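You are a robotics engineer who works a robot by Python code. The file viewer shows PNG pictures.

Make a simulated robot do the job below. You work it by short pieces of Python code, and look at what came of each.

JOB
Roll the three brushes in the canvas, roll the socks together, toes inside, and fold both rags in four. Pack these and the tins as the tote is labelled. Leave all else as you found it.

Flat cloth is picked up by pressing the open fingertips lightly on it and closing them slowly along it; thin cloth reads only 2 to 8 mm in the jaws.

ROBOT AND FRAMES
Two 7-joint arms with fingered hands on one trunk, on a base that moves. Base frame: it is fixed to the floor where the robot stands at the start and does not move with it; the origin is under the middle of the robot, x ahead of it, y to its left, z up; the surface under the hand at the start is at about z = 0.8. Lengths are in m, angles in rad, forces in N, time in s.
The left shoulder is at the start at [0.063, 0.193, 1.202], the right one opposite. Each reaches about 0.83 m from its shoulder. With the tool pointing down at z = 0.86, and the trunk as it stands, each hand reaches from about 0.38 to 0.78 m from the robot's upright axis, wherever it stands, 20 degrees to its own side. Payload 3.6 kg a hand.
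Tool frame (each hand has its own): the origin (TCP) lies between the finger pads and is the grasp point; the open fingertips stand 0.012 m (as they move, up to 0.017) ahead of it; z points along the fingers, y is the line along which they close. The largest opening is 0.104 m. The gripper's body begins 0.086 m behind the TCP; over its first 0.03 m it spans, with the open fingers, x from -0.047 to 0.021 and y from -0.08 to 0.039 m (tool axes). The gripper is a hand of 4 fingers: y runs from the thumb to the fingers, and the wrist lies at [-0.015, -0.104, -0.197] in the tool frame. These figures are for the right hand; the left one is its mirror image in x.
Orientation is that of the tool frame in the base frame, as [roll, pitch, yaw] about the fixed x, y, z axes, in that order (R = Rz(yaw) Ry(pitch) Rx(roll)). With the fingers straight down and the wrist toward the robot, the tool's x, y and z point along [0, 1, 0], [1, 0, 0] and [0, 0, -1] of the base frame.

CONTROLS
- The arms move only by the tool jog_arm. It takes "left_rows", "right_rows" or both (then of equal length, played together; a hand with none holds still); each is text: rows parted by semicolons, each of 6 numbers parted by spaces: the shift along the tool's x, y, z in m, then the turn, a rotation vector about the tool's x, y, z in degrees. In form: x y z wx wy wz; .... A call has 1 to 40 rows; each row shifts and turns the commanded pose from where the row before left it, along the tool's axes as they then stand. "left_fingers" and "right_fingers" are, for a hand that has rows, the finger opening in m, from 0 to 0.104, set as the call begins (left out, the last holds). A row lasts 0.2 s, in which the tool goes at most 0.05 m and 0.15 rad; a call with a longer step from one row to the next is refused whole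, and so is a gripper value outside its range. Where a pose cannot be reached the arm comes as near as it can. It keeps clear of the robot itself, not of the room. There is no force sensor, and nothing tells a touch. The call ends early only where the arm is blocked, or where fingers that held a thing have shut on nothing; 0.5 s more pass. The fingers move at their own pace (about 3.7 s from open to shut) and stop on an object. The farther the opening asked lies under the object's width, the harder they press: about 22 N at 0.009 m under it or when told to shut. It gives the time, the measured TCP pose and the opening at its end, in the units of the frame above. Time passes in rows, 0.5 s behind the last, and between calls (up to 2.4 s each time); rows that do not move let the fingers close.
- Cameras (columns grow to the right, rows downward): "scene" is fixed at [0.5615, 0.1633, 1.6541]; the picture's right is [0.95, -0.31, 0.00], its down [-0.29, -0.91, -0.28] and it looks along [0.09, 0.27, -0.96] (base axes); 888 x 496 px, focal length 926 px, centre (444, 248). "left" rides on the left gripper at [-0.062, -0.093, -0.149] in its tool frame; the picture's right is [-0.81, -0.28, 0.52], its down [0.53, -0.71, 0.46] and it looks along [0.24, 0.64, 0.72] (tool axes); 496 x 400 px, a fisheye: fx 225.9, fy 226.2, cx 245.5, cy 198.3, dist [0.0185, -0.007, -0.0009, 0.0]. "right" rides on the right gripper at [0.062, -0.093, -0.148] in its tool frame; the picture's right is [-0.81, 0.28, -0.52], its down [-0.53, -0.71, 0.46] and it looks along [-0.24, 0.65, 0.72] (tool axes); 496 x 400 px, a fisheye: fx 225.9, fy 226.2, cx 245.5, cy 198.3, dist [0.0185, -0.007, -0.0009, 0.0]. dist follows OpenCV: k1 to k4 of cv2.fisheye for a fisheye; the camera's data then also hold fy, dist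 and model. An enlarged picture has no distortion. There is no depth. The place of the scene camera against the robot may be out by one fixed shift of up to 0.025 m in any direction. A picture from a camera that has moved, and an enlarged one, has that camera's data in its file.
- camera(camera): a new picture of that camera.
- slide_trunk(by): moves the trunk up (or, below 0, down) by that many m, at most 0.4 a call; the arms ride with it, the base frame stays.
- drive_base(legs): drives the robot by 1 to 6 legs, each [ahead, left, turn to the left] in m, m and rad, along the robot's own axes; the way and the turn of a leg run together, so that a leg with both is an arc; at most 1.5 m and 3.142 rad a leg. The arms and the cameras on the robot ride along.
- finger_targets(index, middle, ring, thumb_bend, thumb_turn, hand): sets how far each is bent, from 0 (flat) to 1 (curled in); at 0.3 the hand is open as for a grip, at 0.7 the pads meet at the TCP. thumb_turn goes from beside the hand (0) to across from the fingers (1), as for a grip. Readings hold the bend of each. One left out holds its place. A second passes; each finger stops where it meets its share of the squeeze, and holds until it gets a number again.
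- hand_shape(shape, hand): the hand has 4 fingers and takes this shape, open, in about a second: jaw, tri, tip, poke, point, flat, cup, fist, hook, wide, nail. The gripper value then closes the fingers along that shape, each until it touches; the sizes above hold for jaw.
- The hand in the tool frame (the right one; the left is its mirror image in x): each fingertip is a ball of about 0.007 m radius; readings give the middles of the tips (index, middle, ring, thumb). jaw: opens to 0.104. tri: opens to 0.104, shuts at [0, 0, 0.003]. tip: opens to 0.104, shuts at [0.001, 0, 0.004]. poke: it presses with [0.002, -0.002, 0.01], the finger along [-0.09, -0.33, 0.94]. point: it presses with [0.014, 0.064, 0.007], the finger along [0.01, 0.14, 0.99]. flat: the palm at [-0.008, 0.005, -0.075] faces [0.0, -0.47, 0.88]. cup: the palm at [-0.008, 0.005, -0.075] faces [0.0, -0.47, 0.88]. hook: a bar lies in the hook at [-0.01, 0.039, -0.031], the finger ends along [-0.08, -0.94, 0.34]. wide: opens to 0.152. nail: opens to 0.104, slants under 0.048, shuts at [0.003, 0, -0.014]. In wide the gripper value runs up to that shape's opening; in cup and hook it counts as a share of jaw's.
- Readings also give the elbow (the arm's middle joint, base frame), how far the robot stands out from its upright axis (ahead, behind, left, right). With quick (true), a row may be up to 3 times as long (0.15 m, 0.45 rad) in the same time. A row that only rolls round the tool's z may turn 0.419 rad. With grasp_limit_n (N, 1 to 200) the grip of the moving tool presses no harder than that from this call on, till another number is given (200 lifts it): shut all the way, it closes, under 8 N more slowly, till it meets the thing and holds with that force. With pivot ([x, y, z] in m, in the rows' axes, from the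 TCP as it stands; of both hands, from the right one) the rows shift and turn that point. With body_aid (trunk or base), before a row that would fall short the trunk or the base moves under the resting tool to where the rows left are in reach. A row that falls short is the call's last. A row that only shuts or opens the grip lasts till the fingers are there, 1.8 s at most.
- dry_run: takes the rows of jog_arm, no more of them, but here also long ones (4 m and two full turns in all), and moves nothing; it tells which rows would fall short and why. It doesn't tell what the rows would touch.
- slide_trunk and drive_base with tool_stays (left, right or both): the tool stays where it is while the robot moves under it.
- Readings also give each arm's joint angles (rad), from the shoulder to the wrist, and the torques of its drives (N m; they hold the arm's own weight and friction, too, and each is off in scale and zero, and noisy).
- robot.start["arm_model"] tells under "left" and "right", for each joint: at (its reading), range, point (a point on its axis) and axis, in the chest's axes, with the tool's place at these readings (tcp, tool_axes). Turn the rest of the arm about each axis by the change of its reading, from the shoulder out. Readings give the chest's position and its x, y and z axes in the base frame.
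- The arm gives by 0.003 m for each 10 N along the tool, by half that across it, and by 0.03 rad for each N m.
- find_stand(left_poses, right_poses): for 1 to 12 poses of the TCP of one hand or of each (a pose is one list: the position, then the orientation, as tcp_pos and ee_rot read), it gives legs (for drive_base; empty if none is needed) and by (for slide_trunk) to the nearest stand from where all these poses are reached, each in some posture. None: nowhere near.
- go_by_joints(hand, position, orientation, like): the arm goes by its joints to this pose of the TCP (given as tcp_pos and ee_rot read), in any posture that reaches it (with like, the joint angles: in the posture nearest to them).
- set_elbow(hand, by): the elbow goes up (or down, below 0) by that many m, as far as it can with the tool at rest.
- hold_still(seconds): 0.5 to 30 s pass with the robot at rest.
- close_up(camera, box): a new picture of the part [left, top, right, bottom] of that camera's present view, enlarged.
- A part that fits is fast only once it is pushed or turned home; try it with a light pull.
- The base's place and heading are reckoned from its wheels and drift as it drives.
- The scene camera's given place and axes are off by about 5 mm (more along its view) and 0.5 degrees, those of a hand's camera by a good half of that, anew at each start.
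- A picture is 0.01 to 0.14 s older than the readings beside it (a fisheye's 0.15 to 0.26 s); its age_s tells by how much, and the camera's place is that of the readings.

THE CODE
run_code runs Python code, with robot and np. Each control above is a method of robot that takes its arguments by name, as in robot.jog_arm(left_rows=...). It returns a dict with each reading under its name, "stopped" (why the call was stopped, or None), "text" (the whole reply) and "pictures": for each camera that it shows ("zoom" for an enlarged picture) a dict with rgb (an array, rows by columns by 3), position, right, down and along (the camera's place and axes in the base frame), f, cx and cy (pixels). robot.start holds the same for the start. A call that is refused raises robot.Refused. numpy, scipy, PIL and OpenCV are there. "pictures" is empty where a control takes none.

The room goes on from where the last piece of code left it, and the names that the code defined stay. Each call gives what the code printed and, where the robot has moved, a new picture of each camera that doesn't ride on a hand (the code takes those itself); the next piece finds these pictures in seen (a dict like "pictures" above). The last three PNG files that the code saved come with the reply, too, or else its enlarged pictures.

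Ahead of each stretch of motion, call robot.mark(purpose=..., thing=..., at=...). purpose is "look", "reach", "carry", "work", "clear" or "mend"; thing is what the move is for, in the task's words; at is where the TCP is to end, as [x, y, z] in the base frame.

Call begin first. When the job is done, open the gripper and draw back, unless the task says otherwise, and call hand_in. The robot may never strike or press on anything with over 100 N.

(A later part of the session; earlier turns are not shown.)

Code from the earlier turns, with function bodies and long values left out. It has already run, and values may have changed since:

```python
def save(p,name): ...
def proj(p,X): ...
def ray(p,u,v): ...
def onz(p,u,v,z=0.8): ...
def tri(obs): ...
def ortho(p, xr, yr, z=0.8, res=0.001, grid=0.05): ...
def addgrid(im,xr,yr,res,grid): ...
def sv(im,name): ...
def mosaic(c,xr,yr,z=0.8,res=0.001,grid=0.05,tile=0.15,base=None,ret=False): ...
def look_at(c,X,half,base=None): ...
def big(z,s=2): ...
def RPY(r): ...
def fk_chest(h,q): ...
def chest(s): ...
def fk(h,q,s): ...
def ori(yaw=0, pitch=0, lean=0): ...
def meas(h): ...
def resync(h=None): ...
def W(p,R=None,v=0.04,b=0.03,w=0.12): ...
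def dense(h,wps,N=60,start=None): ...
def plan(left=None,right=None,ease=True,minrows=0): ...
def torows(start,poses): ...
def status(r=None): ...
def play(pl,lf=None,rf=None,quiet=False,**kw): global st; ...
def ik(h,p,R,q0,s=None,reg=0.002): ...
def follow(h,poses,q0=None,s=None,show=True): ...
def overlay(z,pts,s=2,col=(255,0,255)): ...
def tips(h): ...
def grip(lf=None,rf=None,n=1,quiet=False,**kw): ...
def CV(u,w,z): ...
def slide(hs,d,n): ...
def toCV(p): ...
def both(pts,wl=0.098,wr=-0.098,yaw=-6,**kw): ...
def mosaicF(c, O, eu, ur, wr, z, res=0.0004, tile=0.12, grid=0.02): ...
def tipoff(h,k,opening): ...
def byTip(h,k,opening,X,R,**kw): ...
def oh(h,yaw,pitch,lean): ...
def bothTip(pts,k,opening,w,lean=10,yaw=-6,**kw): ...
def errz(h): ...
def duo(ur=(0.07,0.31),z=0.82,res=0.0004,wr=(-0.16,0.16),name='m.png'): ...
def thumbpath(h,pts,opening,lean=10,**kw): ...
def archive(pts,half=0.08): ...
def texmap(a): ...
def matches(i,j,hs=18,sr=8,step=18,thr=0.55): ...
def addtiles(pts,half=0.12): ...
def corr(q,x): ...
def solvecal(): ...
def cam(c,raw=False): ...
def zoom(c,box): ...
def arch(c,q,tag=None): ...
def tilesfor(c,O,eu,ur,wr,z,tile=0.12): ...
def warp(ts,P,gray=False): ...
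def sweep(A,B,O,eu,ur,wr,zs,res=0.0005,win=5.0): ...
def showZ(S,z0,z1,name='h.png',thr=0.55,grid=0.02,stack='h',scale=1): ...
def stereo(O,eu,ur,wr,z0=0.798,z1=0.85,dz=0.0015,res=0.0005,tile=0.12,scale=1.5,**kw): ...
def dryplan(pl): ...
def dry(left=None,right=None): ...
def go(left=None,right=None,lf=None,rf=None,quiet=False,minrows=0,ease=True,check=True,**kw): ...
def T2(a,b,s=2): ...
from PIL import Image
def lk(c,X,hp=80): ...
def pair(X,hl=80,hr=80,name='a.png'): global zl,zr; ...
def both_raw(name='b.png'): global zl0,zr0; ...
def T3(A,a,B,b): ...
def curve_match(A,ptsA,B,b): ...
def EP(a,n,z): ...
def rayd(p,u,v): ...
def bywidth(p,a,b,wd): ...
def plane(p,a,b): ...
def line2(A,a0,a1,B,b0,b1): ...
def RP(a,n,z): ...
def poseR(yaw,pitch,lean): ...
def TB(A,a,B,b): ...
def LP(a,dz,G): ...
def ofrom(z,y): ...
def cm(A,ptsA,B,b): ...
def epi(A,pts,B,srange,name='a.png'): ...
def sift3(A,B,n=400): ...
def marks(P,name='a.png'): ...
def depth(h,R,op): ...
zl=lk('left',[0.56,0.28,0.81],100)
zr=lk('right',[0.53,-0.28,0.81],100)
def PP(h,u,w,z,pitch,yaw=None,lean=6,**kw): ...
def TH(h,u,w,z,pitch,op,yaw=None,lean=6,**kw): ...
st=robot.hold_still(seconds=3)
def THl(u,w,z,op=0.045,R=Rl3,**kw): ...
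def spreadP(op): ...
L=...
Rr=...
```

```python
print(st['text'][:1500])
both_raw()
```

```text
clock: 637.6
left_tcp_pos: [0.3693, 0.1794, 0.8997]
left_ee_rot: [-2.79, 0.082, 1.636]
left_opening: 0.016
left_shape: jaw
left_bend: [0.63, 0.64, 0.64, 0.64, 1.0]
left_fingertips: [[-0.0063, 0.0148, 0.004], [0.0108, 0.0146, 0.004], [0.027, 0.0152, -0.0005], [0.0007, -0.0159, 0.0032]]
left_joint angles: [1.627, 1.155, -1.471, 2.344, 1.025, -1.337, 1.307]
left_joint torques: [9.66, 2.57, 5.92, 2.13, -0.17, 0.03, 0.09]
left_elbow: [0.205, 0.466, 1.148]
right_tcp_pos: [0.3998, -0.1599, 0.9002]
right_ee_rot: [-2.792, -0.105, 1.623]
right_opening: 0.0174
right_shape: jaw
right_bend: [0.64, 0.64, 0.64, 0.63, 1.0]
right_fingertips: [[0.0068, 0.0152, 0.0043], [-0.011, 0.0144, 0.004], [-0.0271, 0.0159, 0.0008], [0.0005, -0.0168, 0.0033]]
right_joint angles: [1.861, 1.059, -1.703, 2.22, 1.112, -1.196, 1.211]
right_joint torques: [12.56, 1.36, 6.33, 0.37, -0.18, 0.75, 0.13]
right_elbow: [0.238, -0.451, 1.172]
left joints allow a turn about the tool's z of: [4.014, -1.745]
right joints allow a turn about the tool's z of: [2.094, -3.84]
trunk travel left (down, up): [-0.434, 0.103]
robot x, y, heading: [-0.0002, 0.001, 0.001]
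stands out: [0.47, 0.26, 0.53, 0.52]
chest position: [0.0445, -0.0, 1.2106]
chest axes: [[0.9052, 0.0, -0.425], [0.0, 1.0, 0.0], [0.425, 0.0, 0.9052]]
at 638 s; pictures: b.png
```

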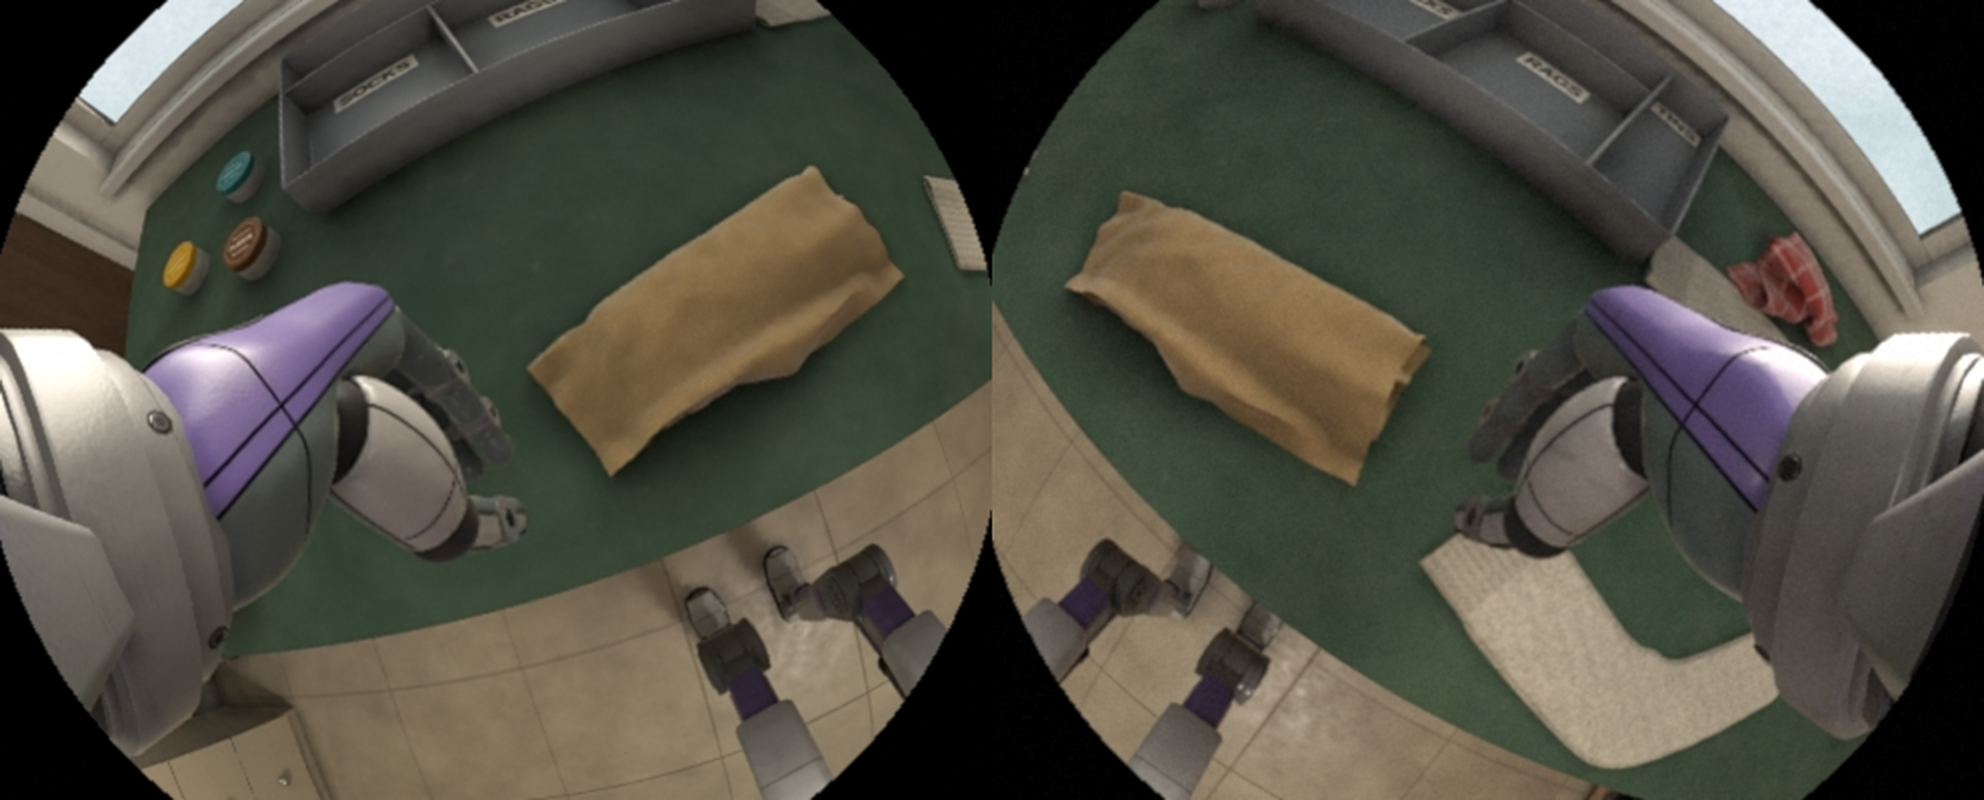

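```python
P=robot.start['pictures']; print(P.keys())
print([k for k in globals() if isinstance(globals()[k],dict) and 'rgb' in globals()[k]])
import os; print(sorted(os.listdir('.')))
```

```text
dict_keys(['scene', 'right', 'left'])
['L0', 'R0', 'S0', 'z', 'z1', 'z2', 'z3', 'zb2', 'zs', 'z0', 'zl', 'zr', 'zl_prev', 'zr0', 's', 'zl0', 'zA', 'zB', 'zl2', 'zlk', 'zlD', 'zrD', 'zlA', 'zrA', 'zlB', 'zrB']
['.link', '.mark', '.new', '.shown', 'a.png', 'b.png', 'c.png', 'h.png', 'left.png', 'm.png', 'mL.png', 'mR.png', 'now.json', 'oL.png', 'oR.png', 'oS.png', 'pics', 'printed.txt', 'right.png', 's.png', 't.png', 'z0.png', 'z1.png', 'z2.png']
at 638 s; pictures: none, as the robot has not moved
```

```python
Image.fromarray(np.hstack([P['left']['rgb'],P['right']['rgb']]).astype(np.uint8)).resize((1984,800),Image.LANCZOS).save('b.png')
for c in ('left','right'): print(P[c]['position'],P[c]['along'])
```

```text
[0.3316 0.3327 1.167 ] [ 0.6456  0.2421 -0.7243]
[0.3921 0.08   1.1185] [ 0.6442 -0.2441 -0.7249]
at 638 s; pictures: b.png
```

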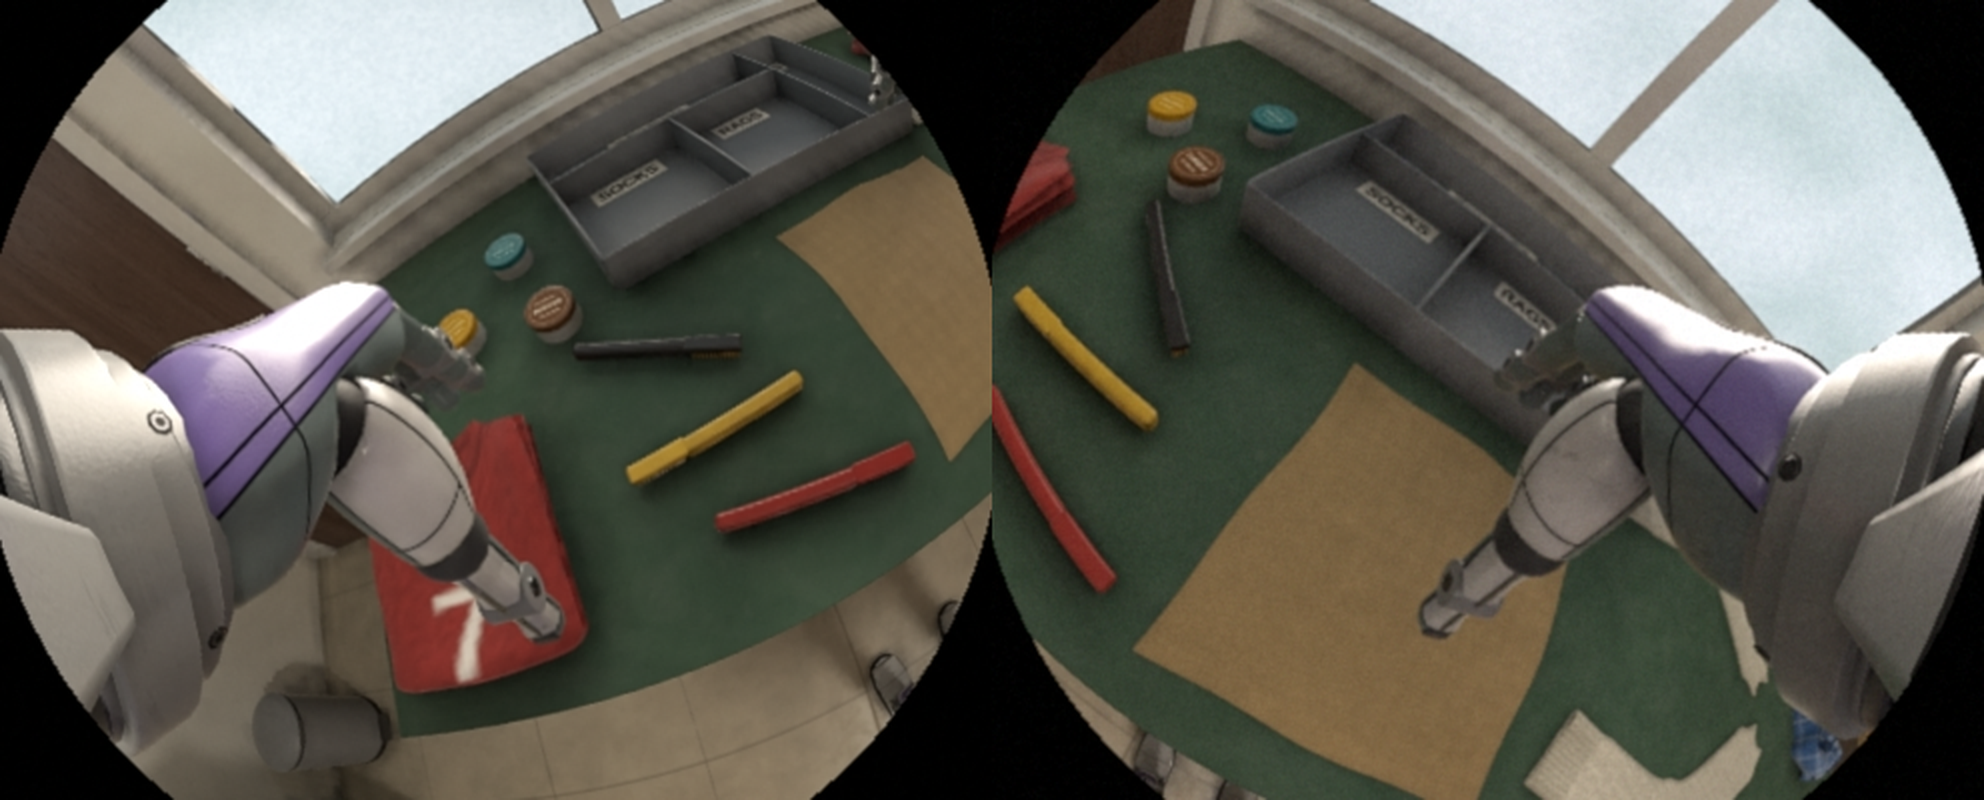

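```python
robot.mark(purpose='reach',thing='socks',at=[0.44,-0.56,0.98])
st=robot.drive_base(legs=[[0.005,-0.39,-0.082]]); resync(); status()
print(st['text'][-420:])
```

```text
left: p=[ 0.3696 -0.2491  0.9   ] err=[0. 0. 0.]mm 0.0deg open=0.016 q=[ 1.63  1.15 -1.47  2.34  1.02 -1.34  1.31]
right: p=[ 0.3686 -0.5893  0.9   ] err=[0. 0. 0.]mm 0.0deg open=0.0174 q=[ 1.86  1.06 -1.7   2.22  1.11 -1.2   1.21]
t 641.4 stopped None chest [0.0296, -0.3979, 1.2107] base [-0.0138, -0.393, -0.096]
: [1.859, 1.059, -1.703, 2.222, 1.108, -1.196, 1.213]
right_joint torques: [12.5, 0.82, 6.35, 0.48, -0.14, 0.75, 0.15]
right_elbow: [0.181, -0.864, 1.172]
trunk travel left (down, up): [-0.433, 0.103]
robot x, y, heading: [-0.0138, -0.393, -0.096]
stands out: [0.47, 0.26, 0.53, 0.52]
chest position: [0.0296, -0.3979, 1.2107]
chest axes: [[0.9015, -0.0827, -0.4247], [0.0915, 0.9958, 0.0004], [0.4229, -0.0392, 0.9053]]
at 641 s; pictures: scene
```

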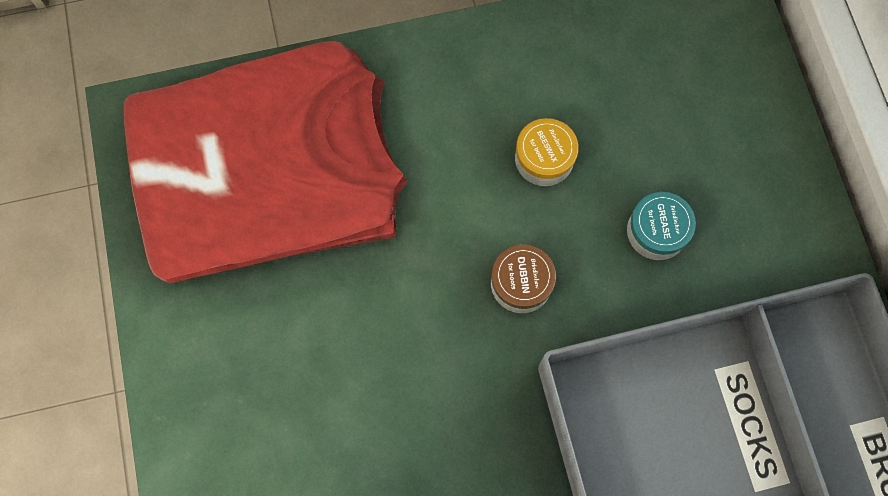

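```python
both_raw()
O0=np.zeros(3); ex=np.array([1.,0,0])
def duoB(xr,yr,z=0.805,res=0.0006,name='m.png',grid=0.05,cams=('left','right')):
    ims=[mosaicF(c,O0,ex,xr,yr,z,res=res,grid=grid) for c in cams]
    sv(np.hstack(ims),name)
duoB((0.22,0.90),(-0.70,-0.12),res=0.0006)
```

```text
at 641 s; pictures: b.png, m.png
```

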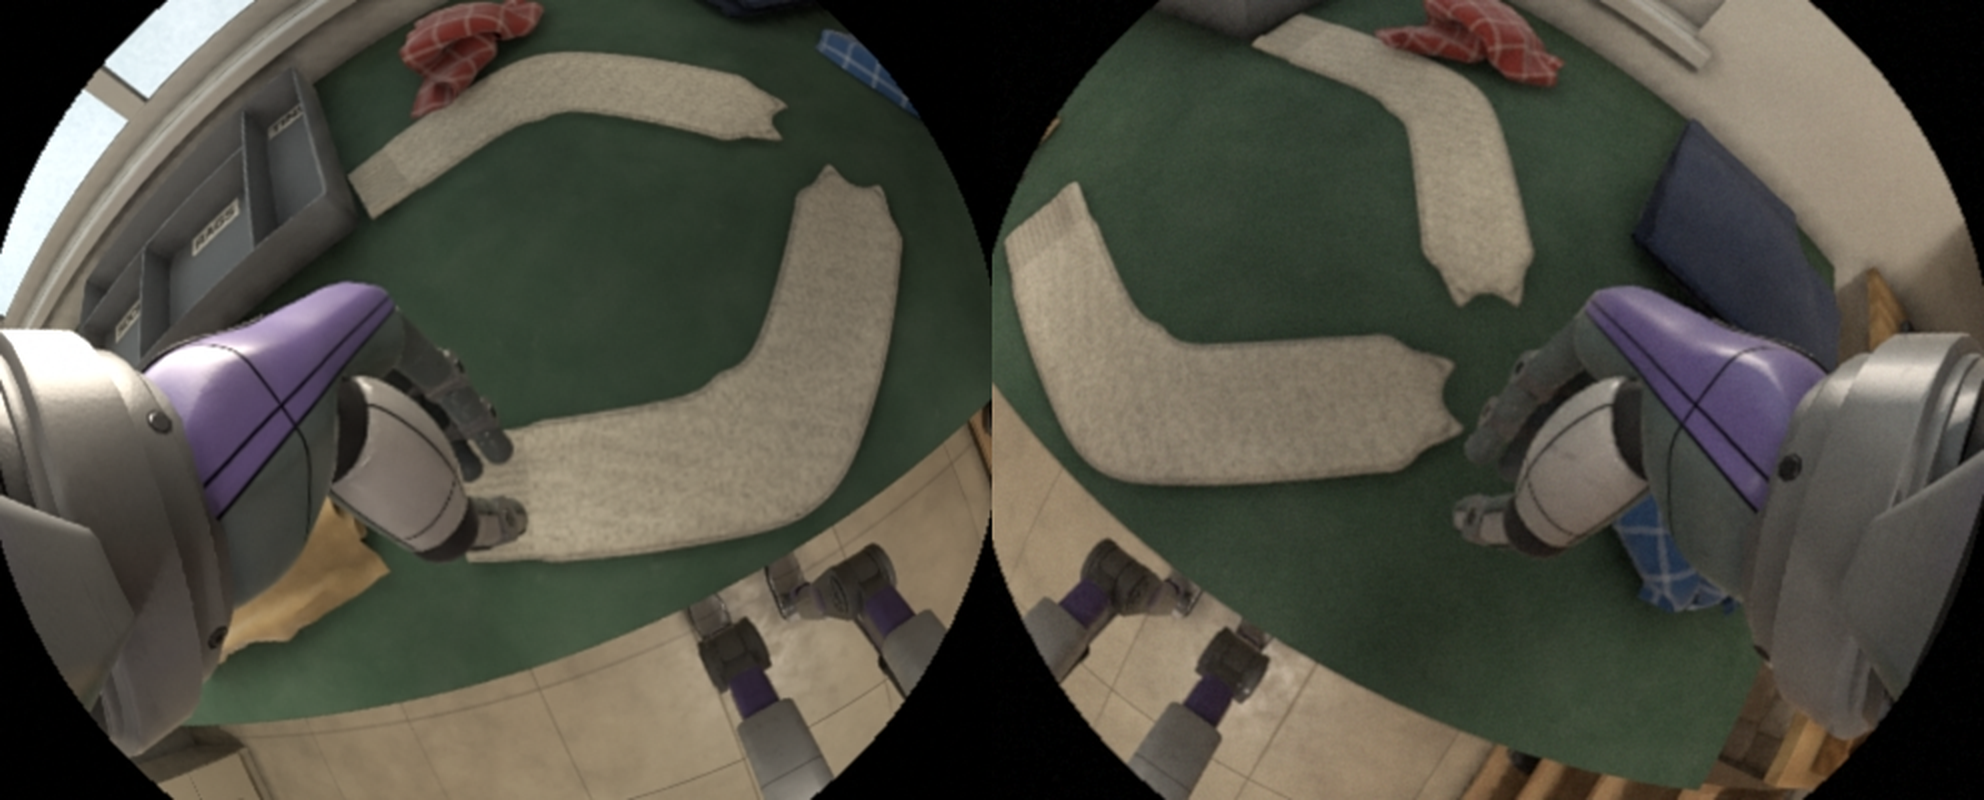

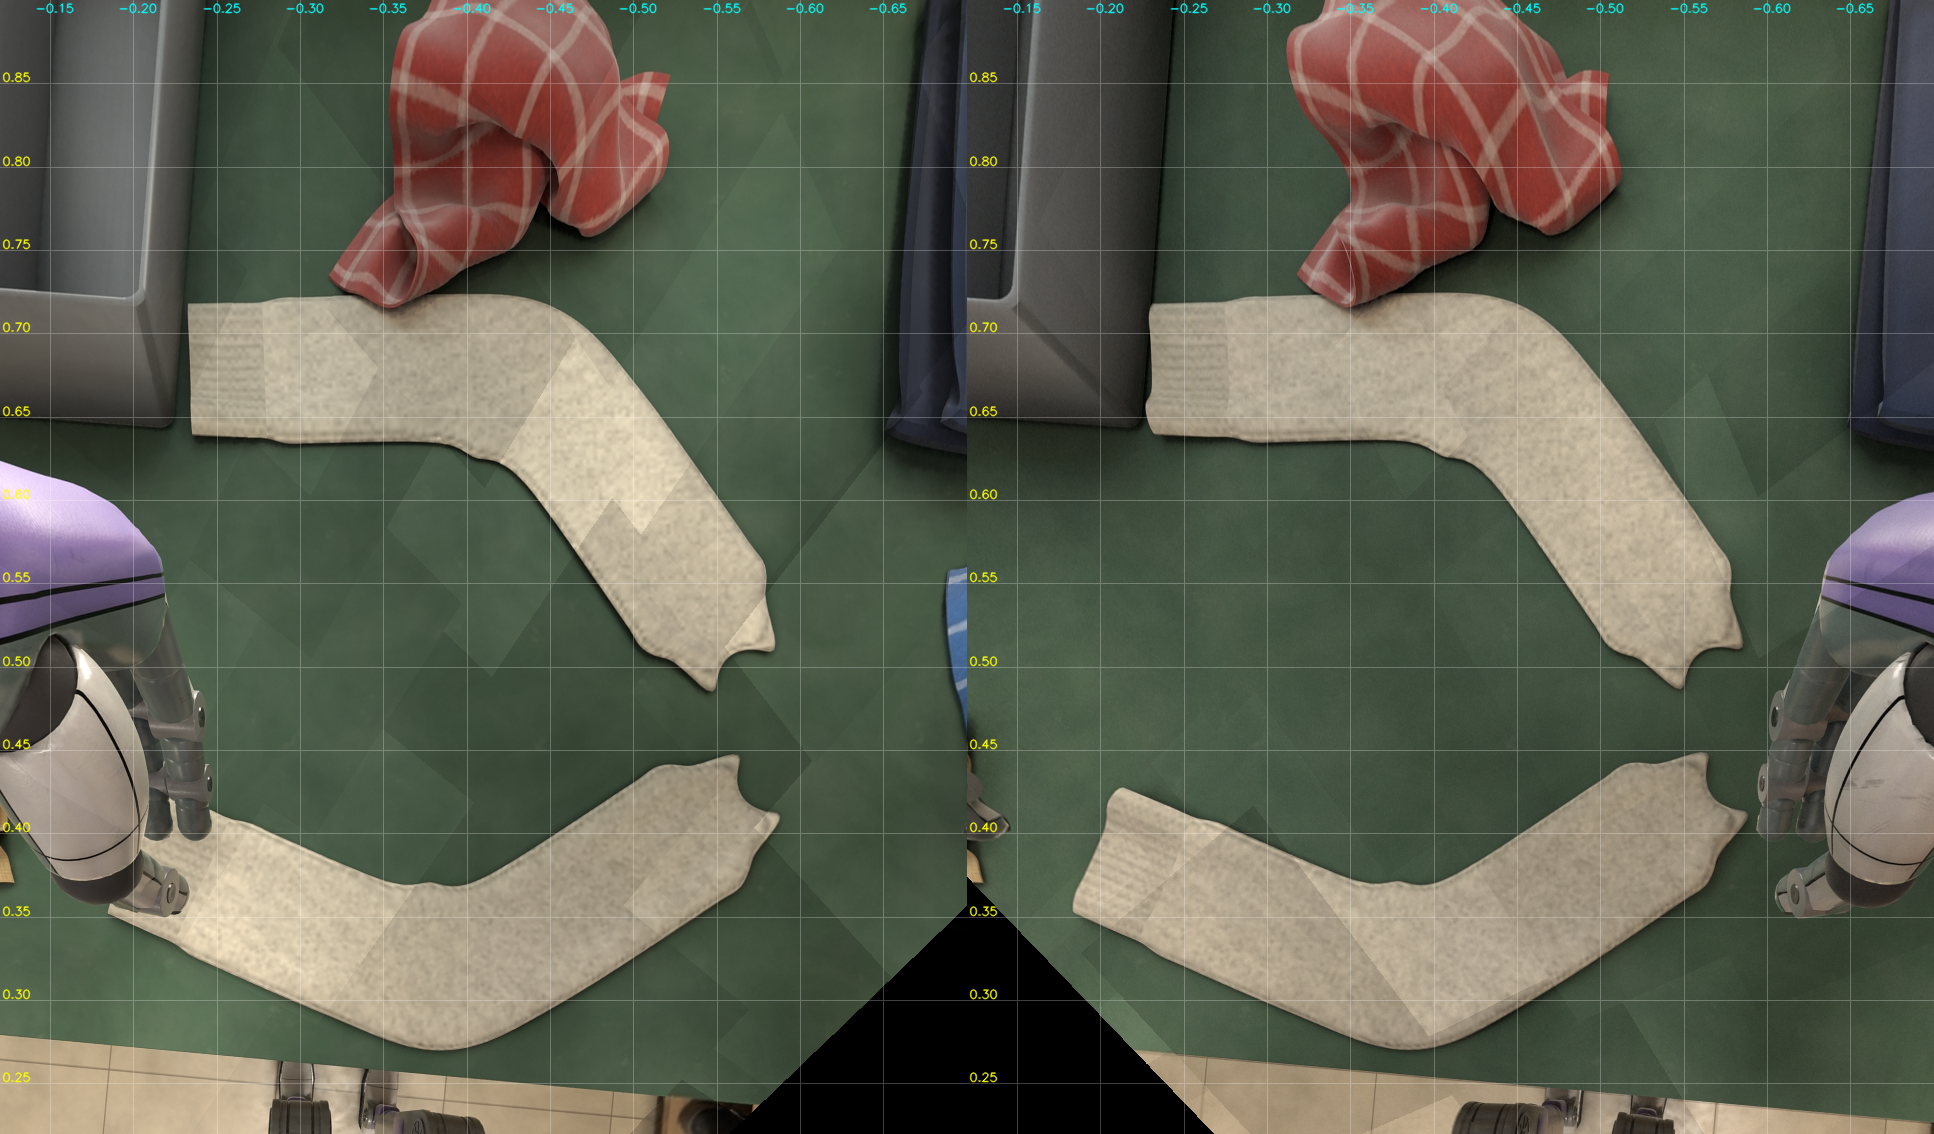

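```python
pair(np.array([0.43,-0.55,0.805]),45,60,'a.png'); zlA,zrA=zl,zr
pair(np.array([0.68,-0.26,0.805]),45,45,'c.png'); zlB,zrB=zl,zr
```

```text
right pic starts at col 992 (992, 992, 3) (992, 992, 3)
right pic starts at col 992 (992, 992, 3) (992, 992, 3)
at 641 s; pictures: a.png, c.png
```

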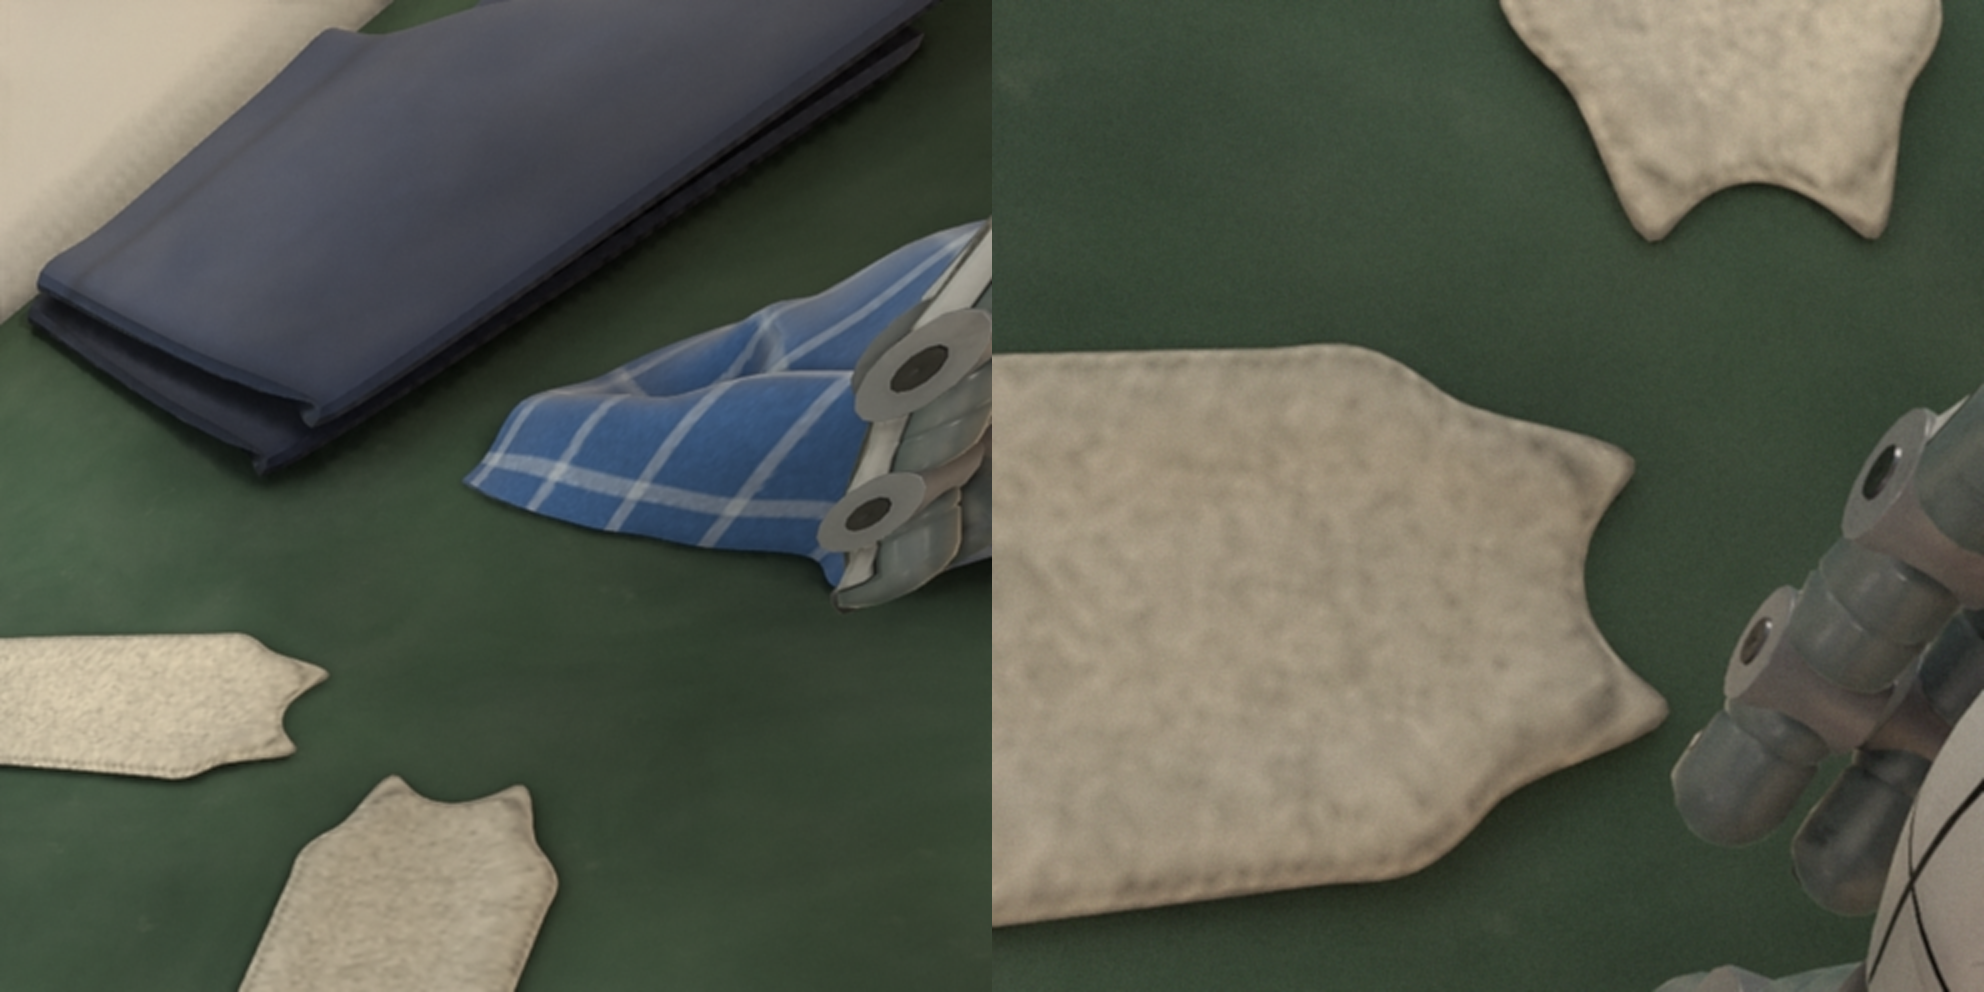

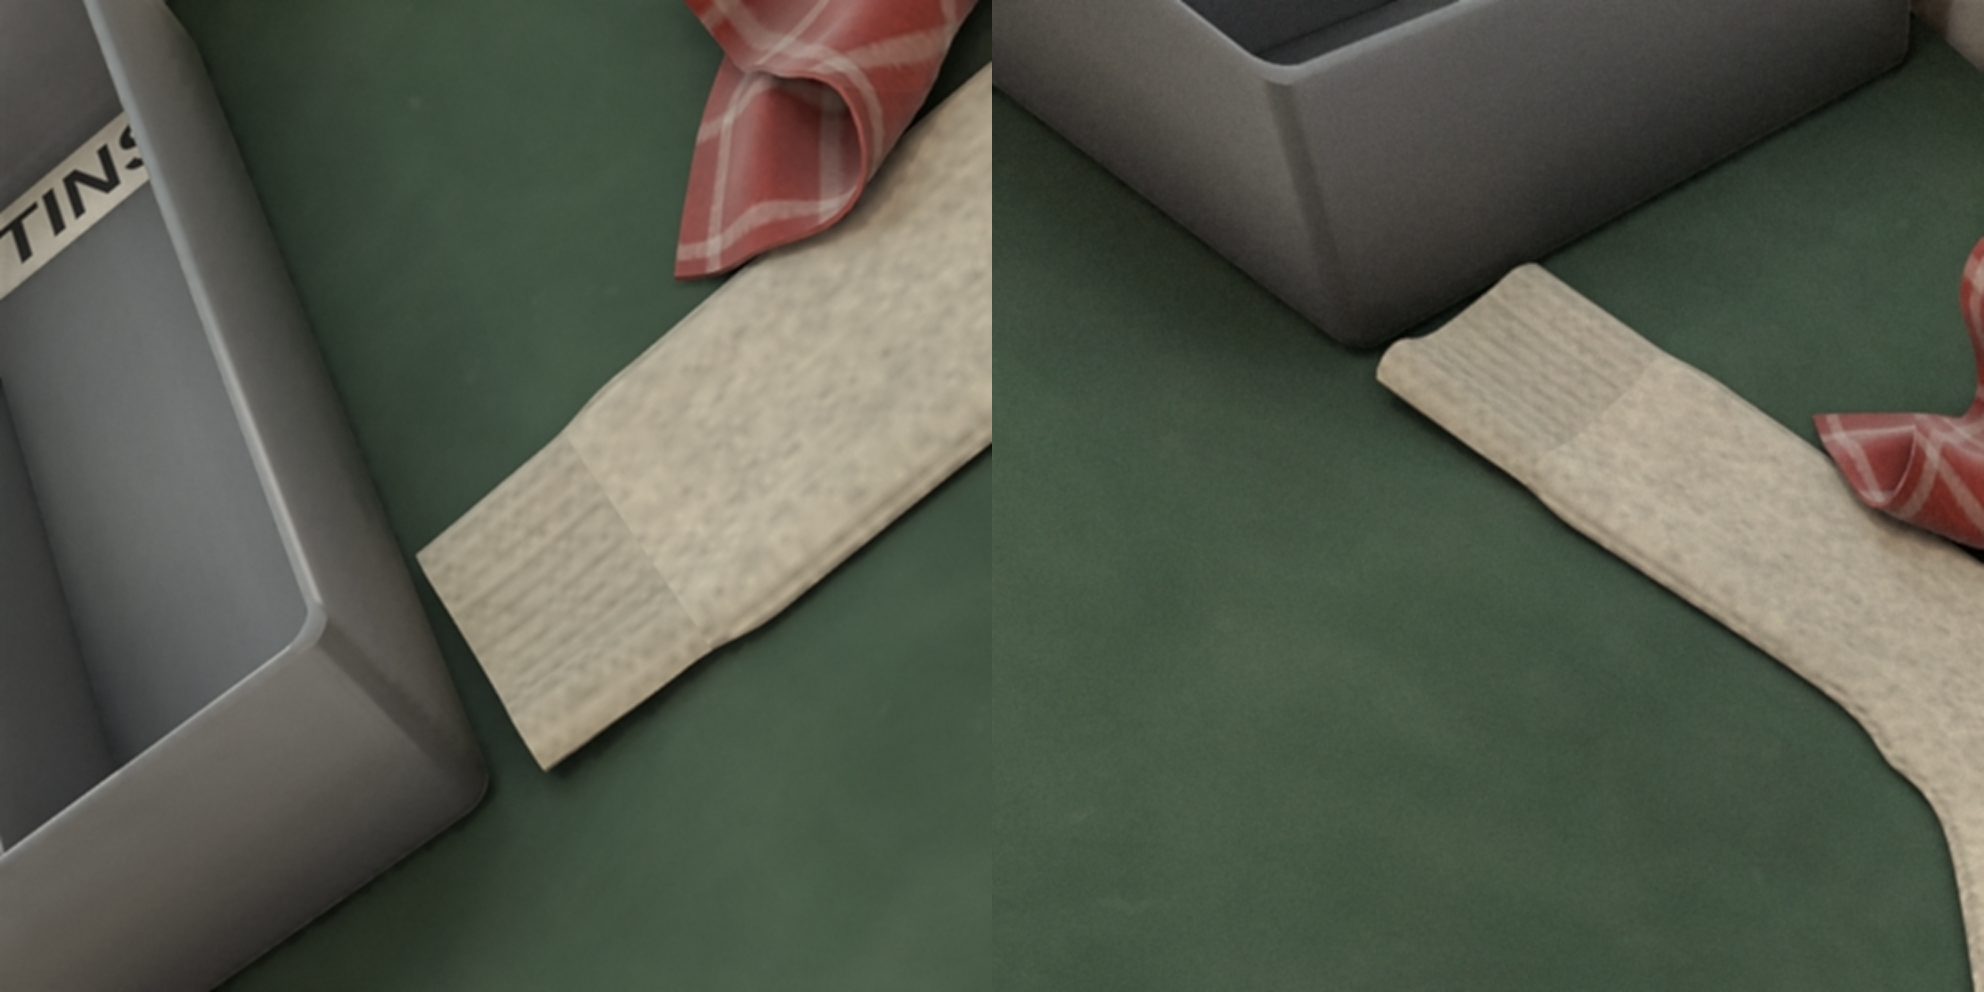

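```python
RL=oh('left',-16,-4,5); RR=oh('right',12,-4,6)
print(depth('left',RL,0.032),depth('right',RR,0.032))
def dirv(a): a=np.radians(a); return np.array([np.cos(a),np.sin(a),0])
pL=np.array([0.407,-0.263,0])-0.011*dirv(-16); pR=np.array([0.440,-0.517,0])-0.011*dirv(12)
Z=lambda p,z: np.array([p[0],p[1],z])
robot.mark(purpose='reach',thing='socks',at=list(Z(pR,0.8145)))
L=[W(Z(pL,0.85),RL,v=0.03),W(Z(pL,0.826),RL,v=0.015)]
Rr=[W(Z(pR,0.85),RR,v=0.03),W(Z(pR,0.826),RR,v=0.015)]
go(left=L,right=Rr,lf=0.034,rf=0.034)
zl=lk('left',Z(pR,0.81),50); zr=lk('right',Z(pL,0.81),50)
both_raw()
for h in ('left','right'): print(h,[np.round(t,4) for t in tips(h)])
duoB((0.30,0.50),(-0.62,-0.17),res=0.0005,grid=0.02)
```

```text
{'index': 0.0051, 'middle': 0.0066, 'ring': 0.0041, 'thumb': 0.0013} {'index': 0.005, 'middle': 0.0068, 'ring': 0.0046, 'thumb': 0.0013}
left: p=[ 0.3962 -0.2592  0.8258] err=[-0.2  0.8 -0.2]mm 0.3deg open=0.0336 q=[ 1.4   1.15 -1.57  2.27  0.49 -1.    1.25]
right: p=[ 0.4297 -0.5187  0.8266] err=[0.5 0.6 0.6]mm 0.2deg open=0.0342 q=[ 1.66  0.82 -1.76  2.05  0.61 -0.96  1.27]
t 643.3 stopped None chest [0.0299, -0.3973, 1.2102] base [-0.0138, -0.3928, -0.094]
left [array([ 0.4168, -0.2717,  0.8205]), array([ 0.4217, -0.2548,  0.819 ]), array([ 0.4272, -0.2401,  0.8226]), array([ 0.3718, -0.2529,  0.8246])]
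right [array([ 0.4517, -0.5076,  0.8214]), array([ 0.4551, -0.5236,  0.8199]), array([ 0.4595, -0.5411,  0.8219]), array([ 0.4053, -0.5232,  0.825 ])]
at 643 s; pictures: scene, b.png, m.png
```

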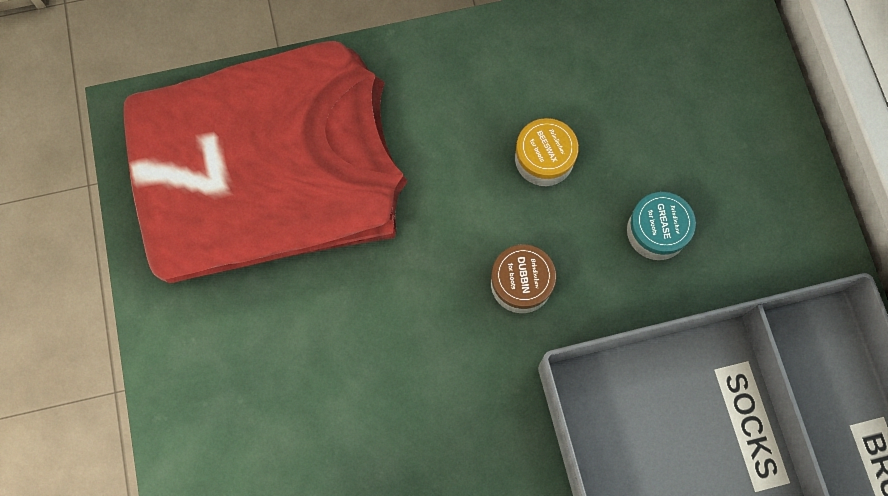

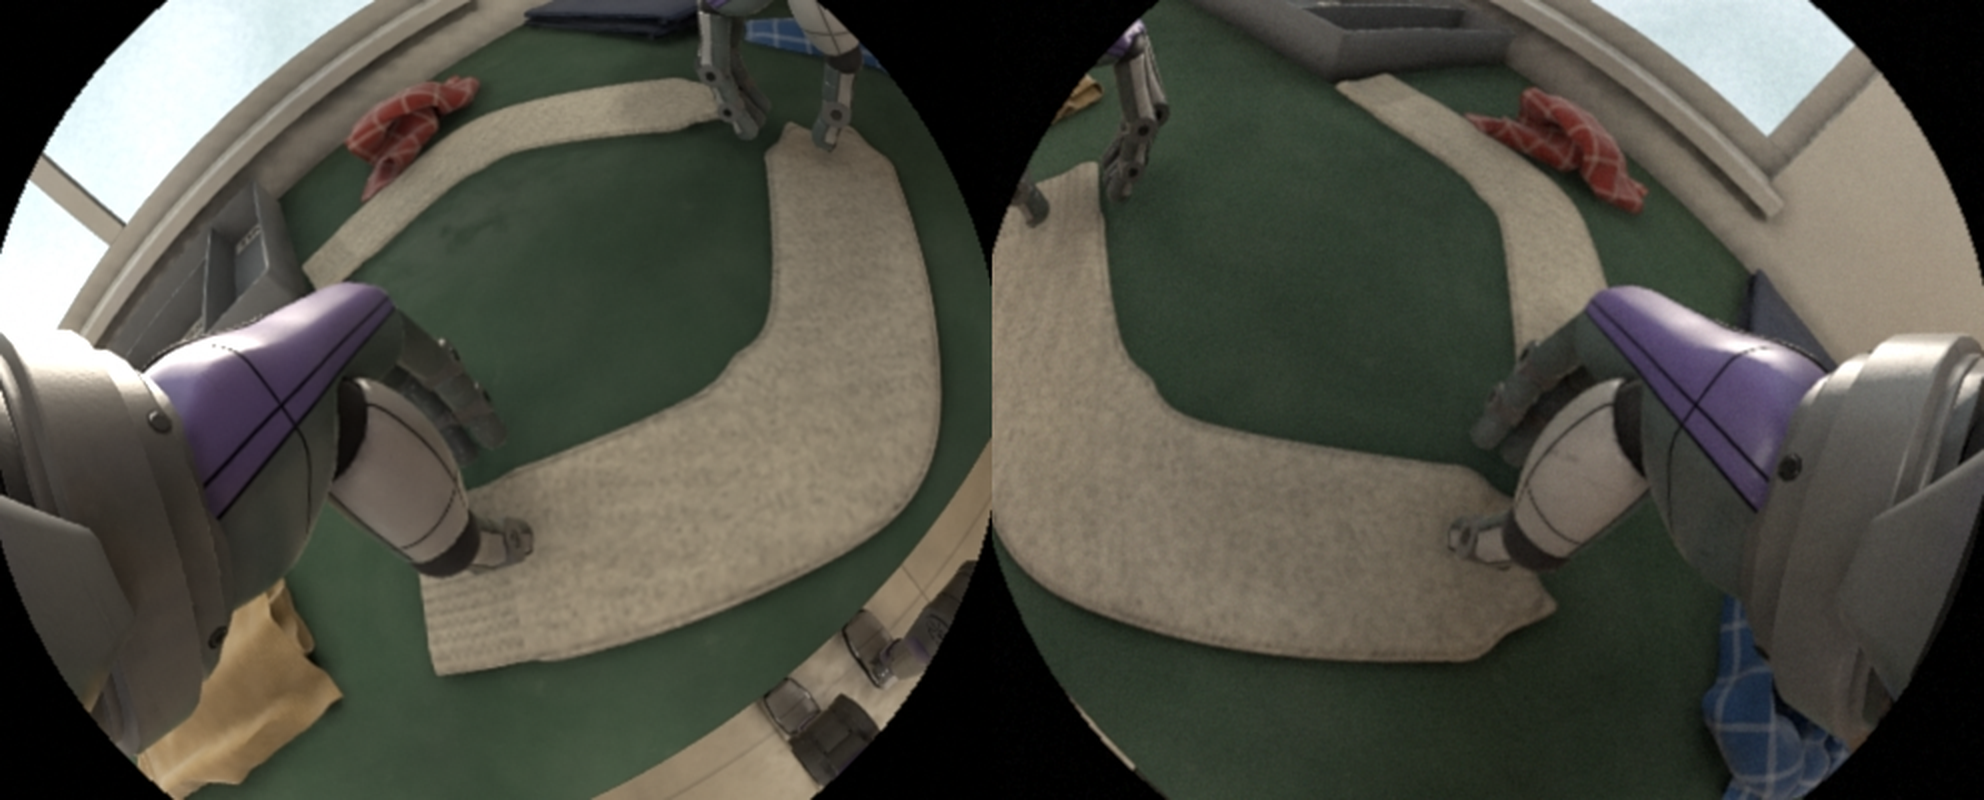

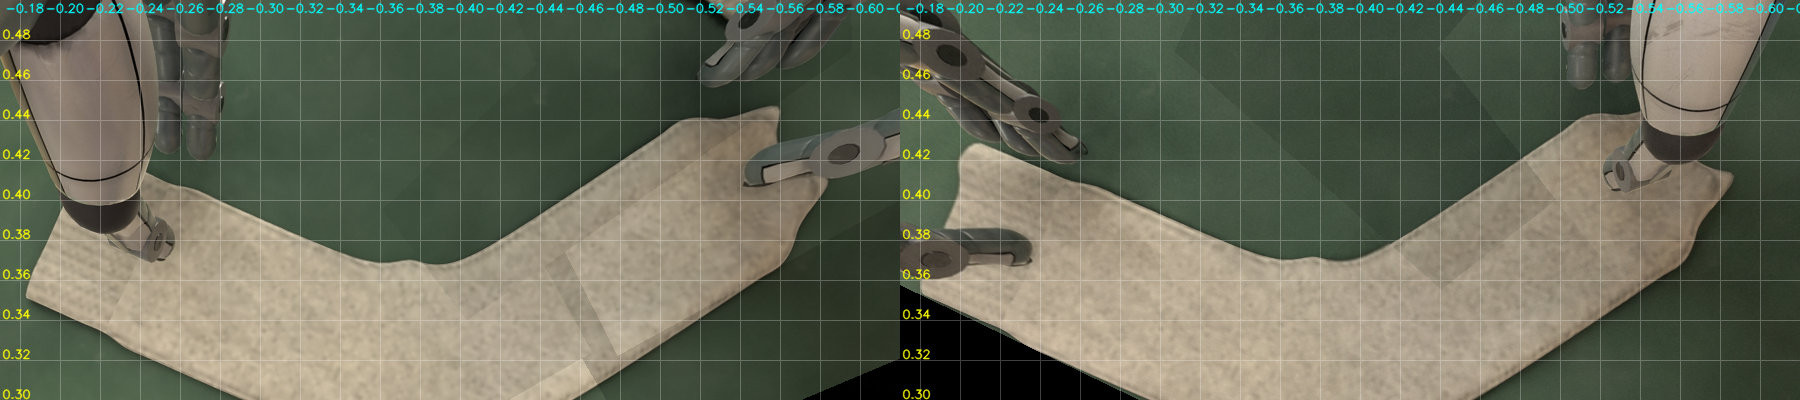

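```python
RL=oh('left',-16,0,5); RR=oh('right',12,0,6)
go(left=[W(Z(pL,0.813),RL,v=0.008)],right=[W(Z(pR,0.813),RR,v=0.008)])
grip(0,0,n=1,grasp_limit_n=15)
both_raw()
```

```text
left: p=[ 0.3963 -0.2592  0.8136] err=[-0.1  0.8  0.6]mm 0.2deg open=0.0338 q=[ 1.32  1.16 -1.57  2.27  0.32 -0.94  1.32]
right: p=[ 0.4289 -0.5186  0.8137] err=[-0.3  0.7  0.7]mm 0.2deg open=0.0342 q=[ 1.59  0.84 -1.75  2.05  0.46 -0.92  1.34]
t 644.4 stopped None chest [0.0297, -0.3974, 1.2103] base [-0.0138, -0.3928, -0.094]
left: p=[ 0.3964 -0.2601  0.8145] err=[-0.  -0.1  1.5]mm 0.2deg open=0.0 q=[ 1.33  1.16 -1.57  2.27  0.32 -0.94  1.32]
right: p=[ 0.4292 -0.5188  0.8138] err=[-0.   0.5  0.8]mm 0.2deg open=0.0 q=[ 1.59  0.84 -1.75  2.05  0.46 -0.92  1.34]
t 646.7 stopped None chest [0.0296, -0.3974, 1.2102] base [-0.0138, -0.3928, -0.094]
at 647 s; pictures: scene, b.png
```

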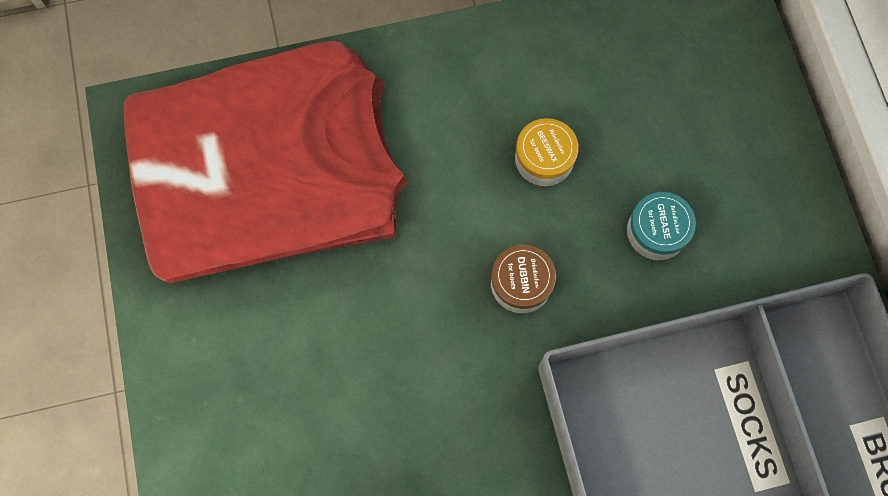

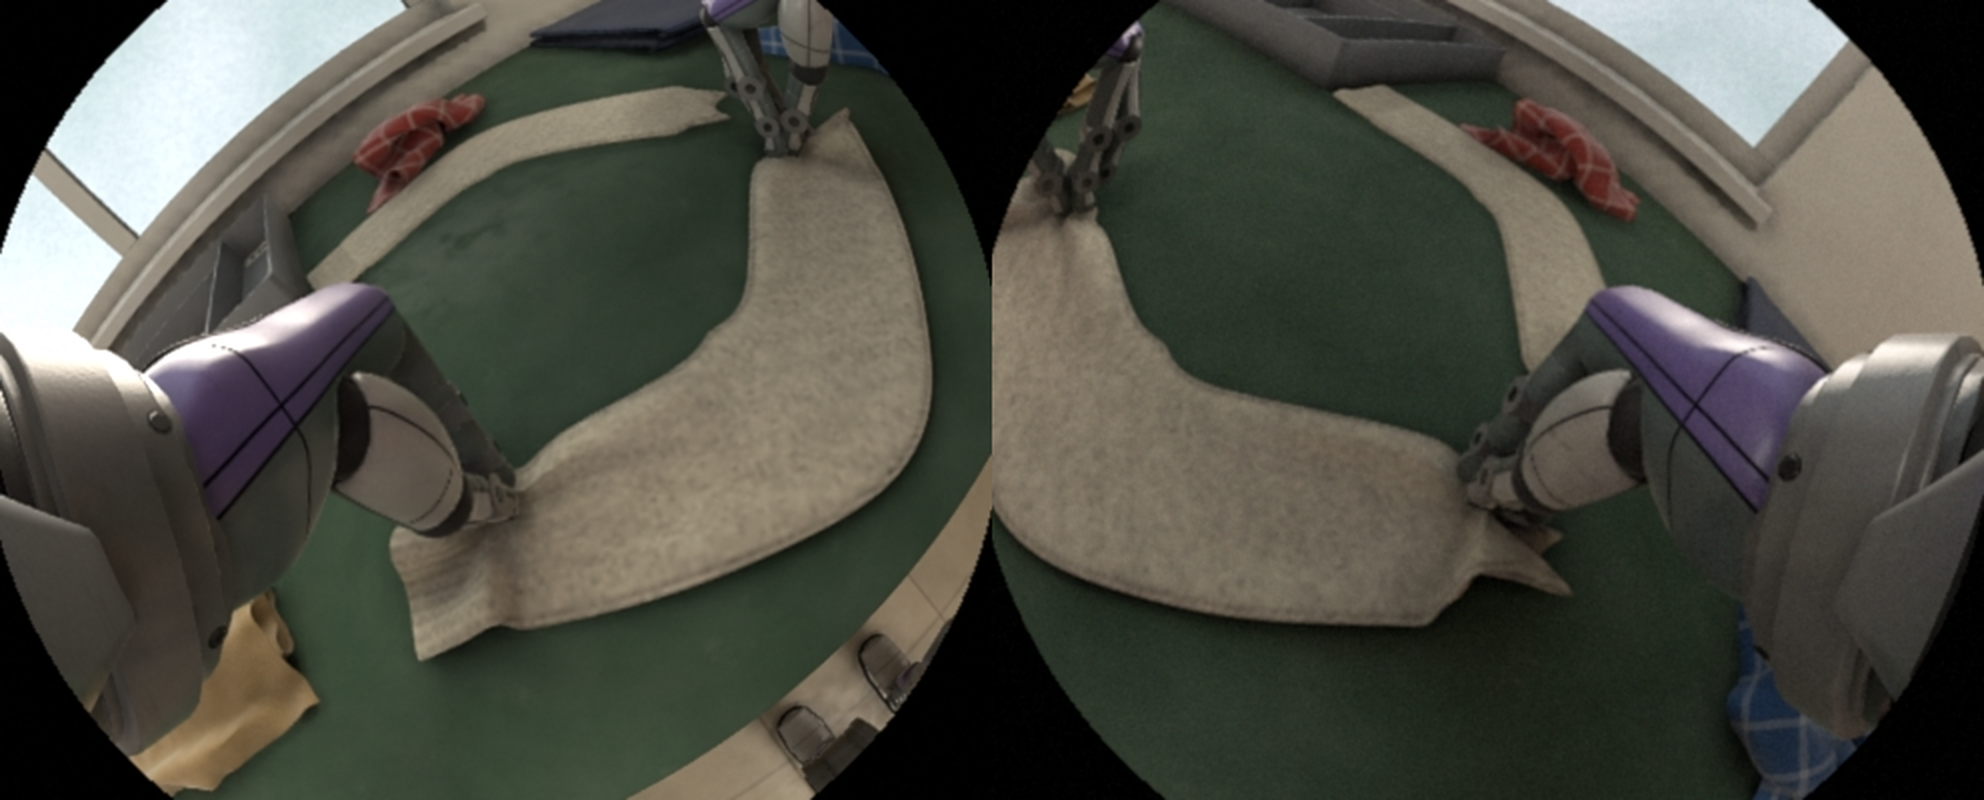

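```python
robot.mark(purpose='carry',thing='socks',at=[0.54,-0.56,0.985])
L=[W([0.40,-0.261,0.87],oh('left',-10,0,5),v=0.025),W([0.45,-0.272,0.96],oh('left',-6,0,5),v=0.035),W([0.60,-0.308,0.985],oh('left',-14,5,5),v=0.04)]
Rr=[W([0.432,-0.520,0.87],oh('right',10,0,6),v=0.025),W([0.46,-0.533,0.96],oh('right',2,0,6),v=0.035),W([0.54,-0.562,0.985],oh('right',-12,5,6),v=0.04)]
try: go(left=L,right=Rr)
except RuntimeError as e: print(e)
both_raw()
```

```text
left: p=[ 0.6    -0.3075  0.985 ] err=[0.  0.5 0. ]mm 0.3deg open=0.0 q=[ 1.78  0.82 -1.35  1.76  0.94 -1.07  0.9 ]
right: p=[ 0.5401 -0.5614  0.9852] err=[0.1 0.6 0.2]mm 0.2deg open=0.0 q=[ 1.92  0.78 -1.55  1.95  0.79 -1.29  1.43]
t 649.6 stopped None chest [0.03, -0.3973, 1.2096] base [-0.0138, -0.3928, -0.094]
at 650 s; pictures: scene, b.png
```

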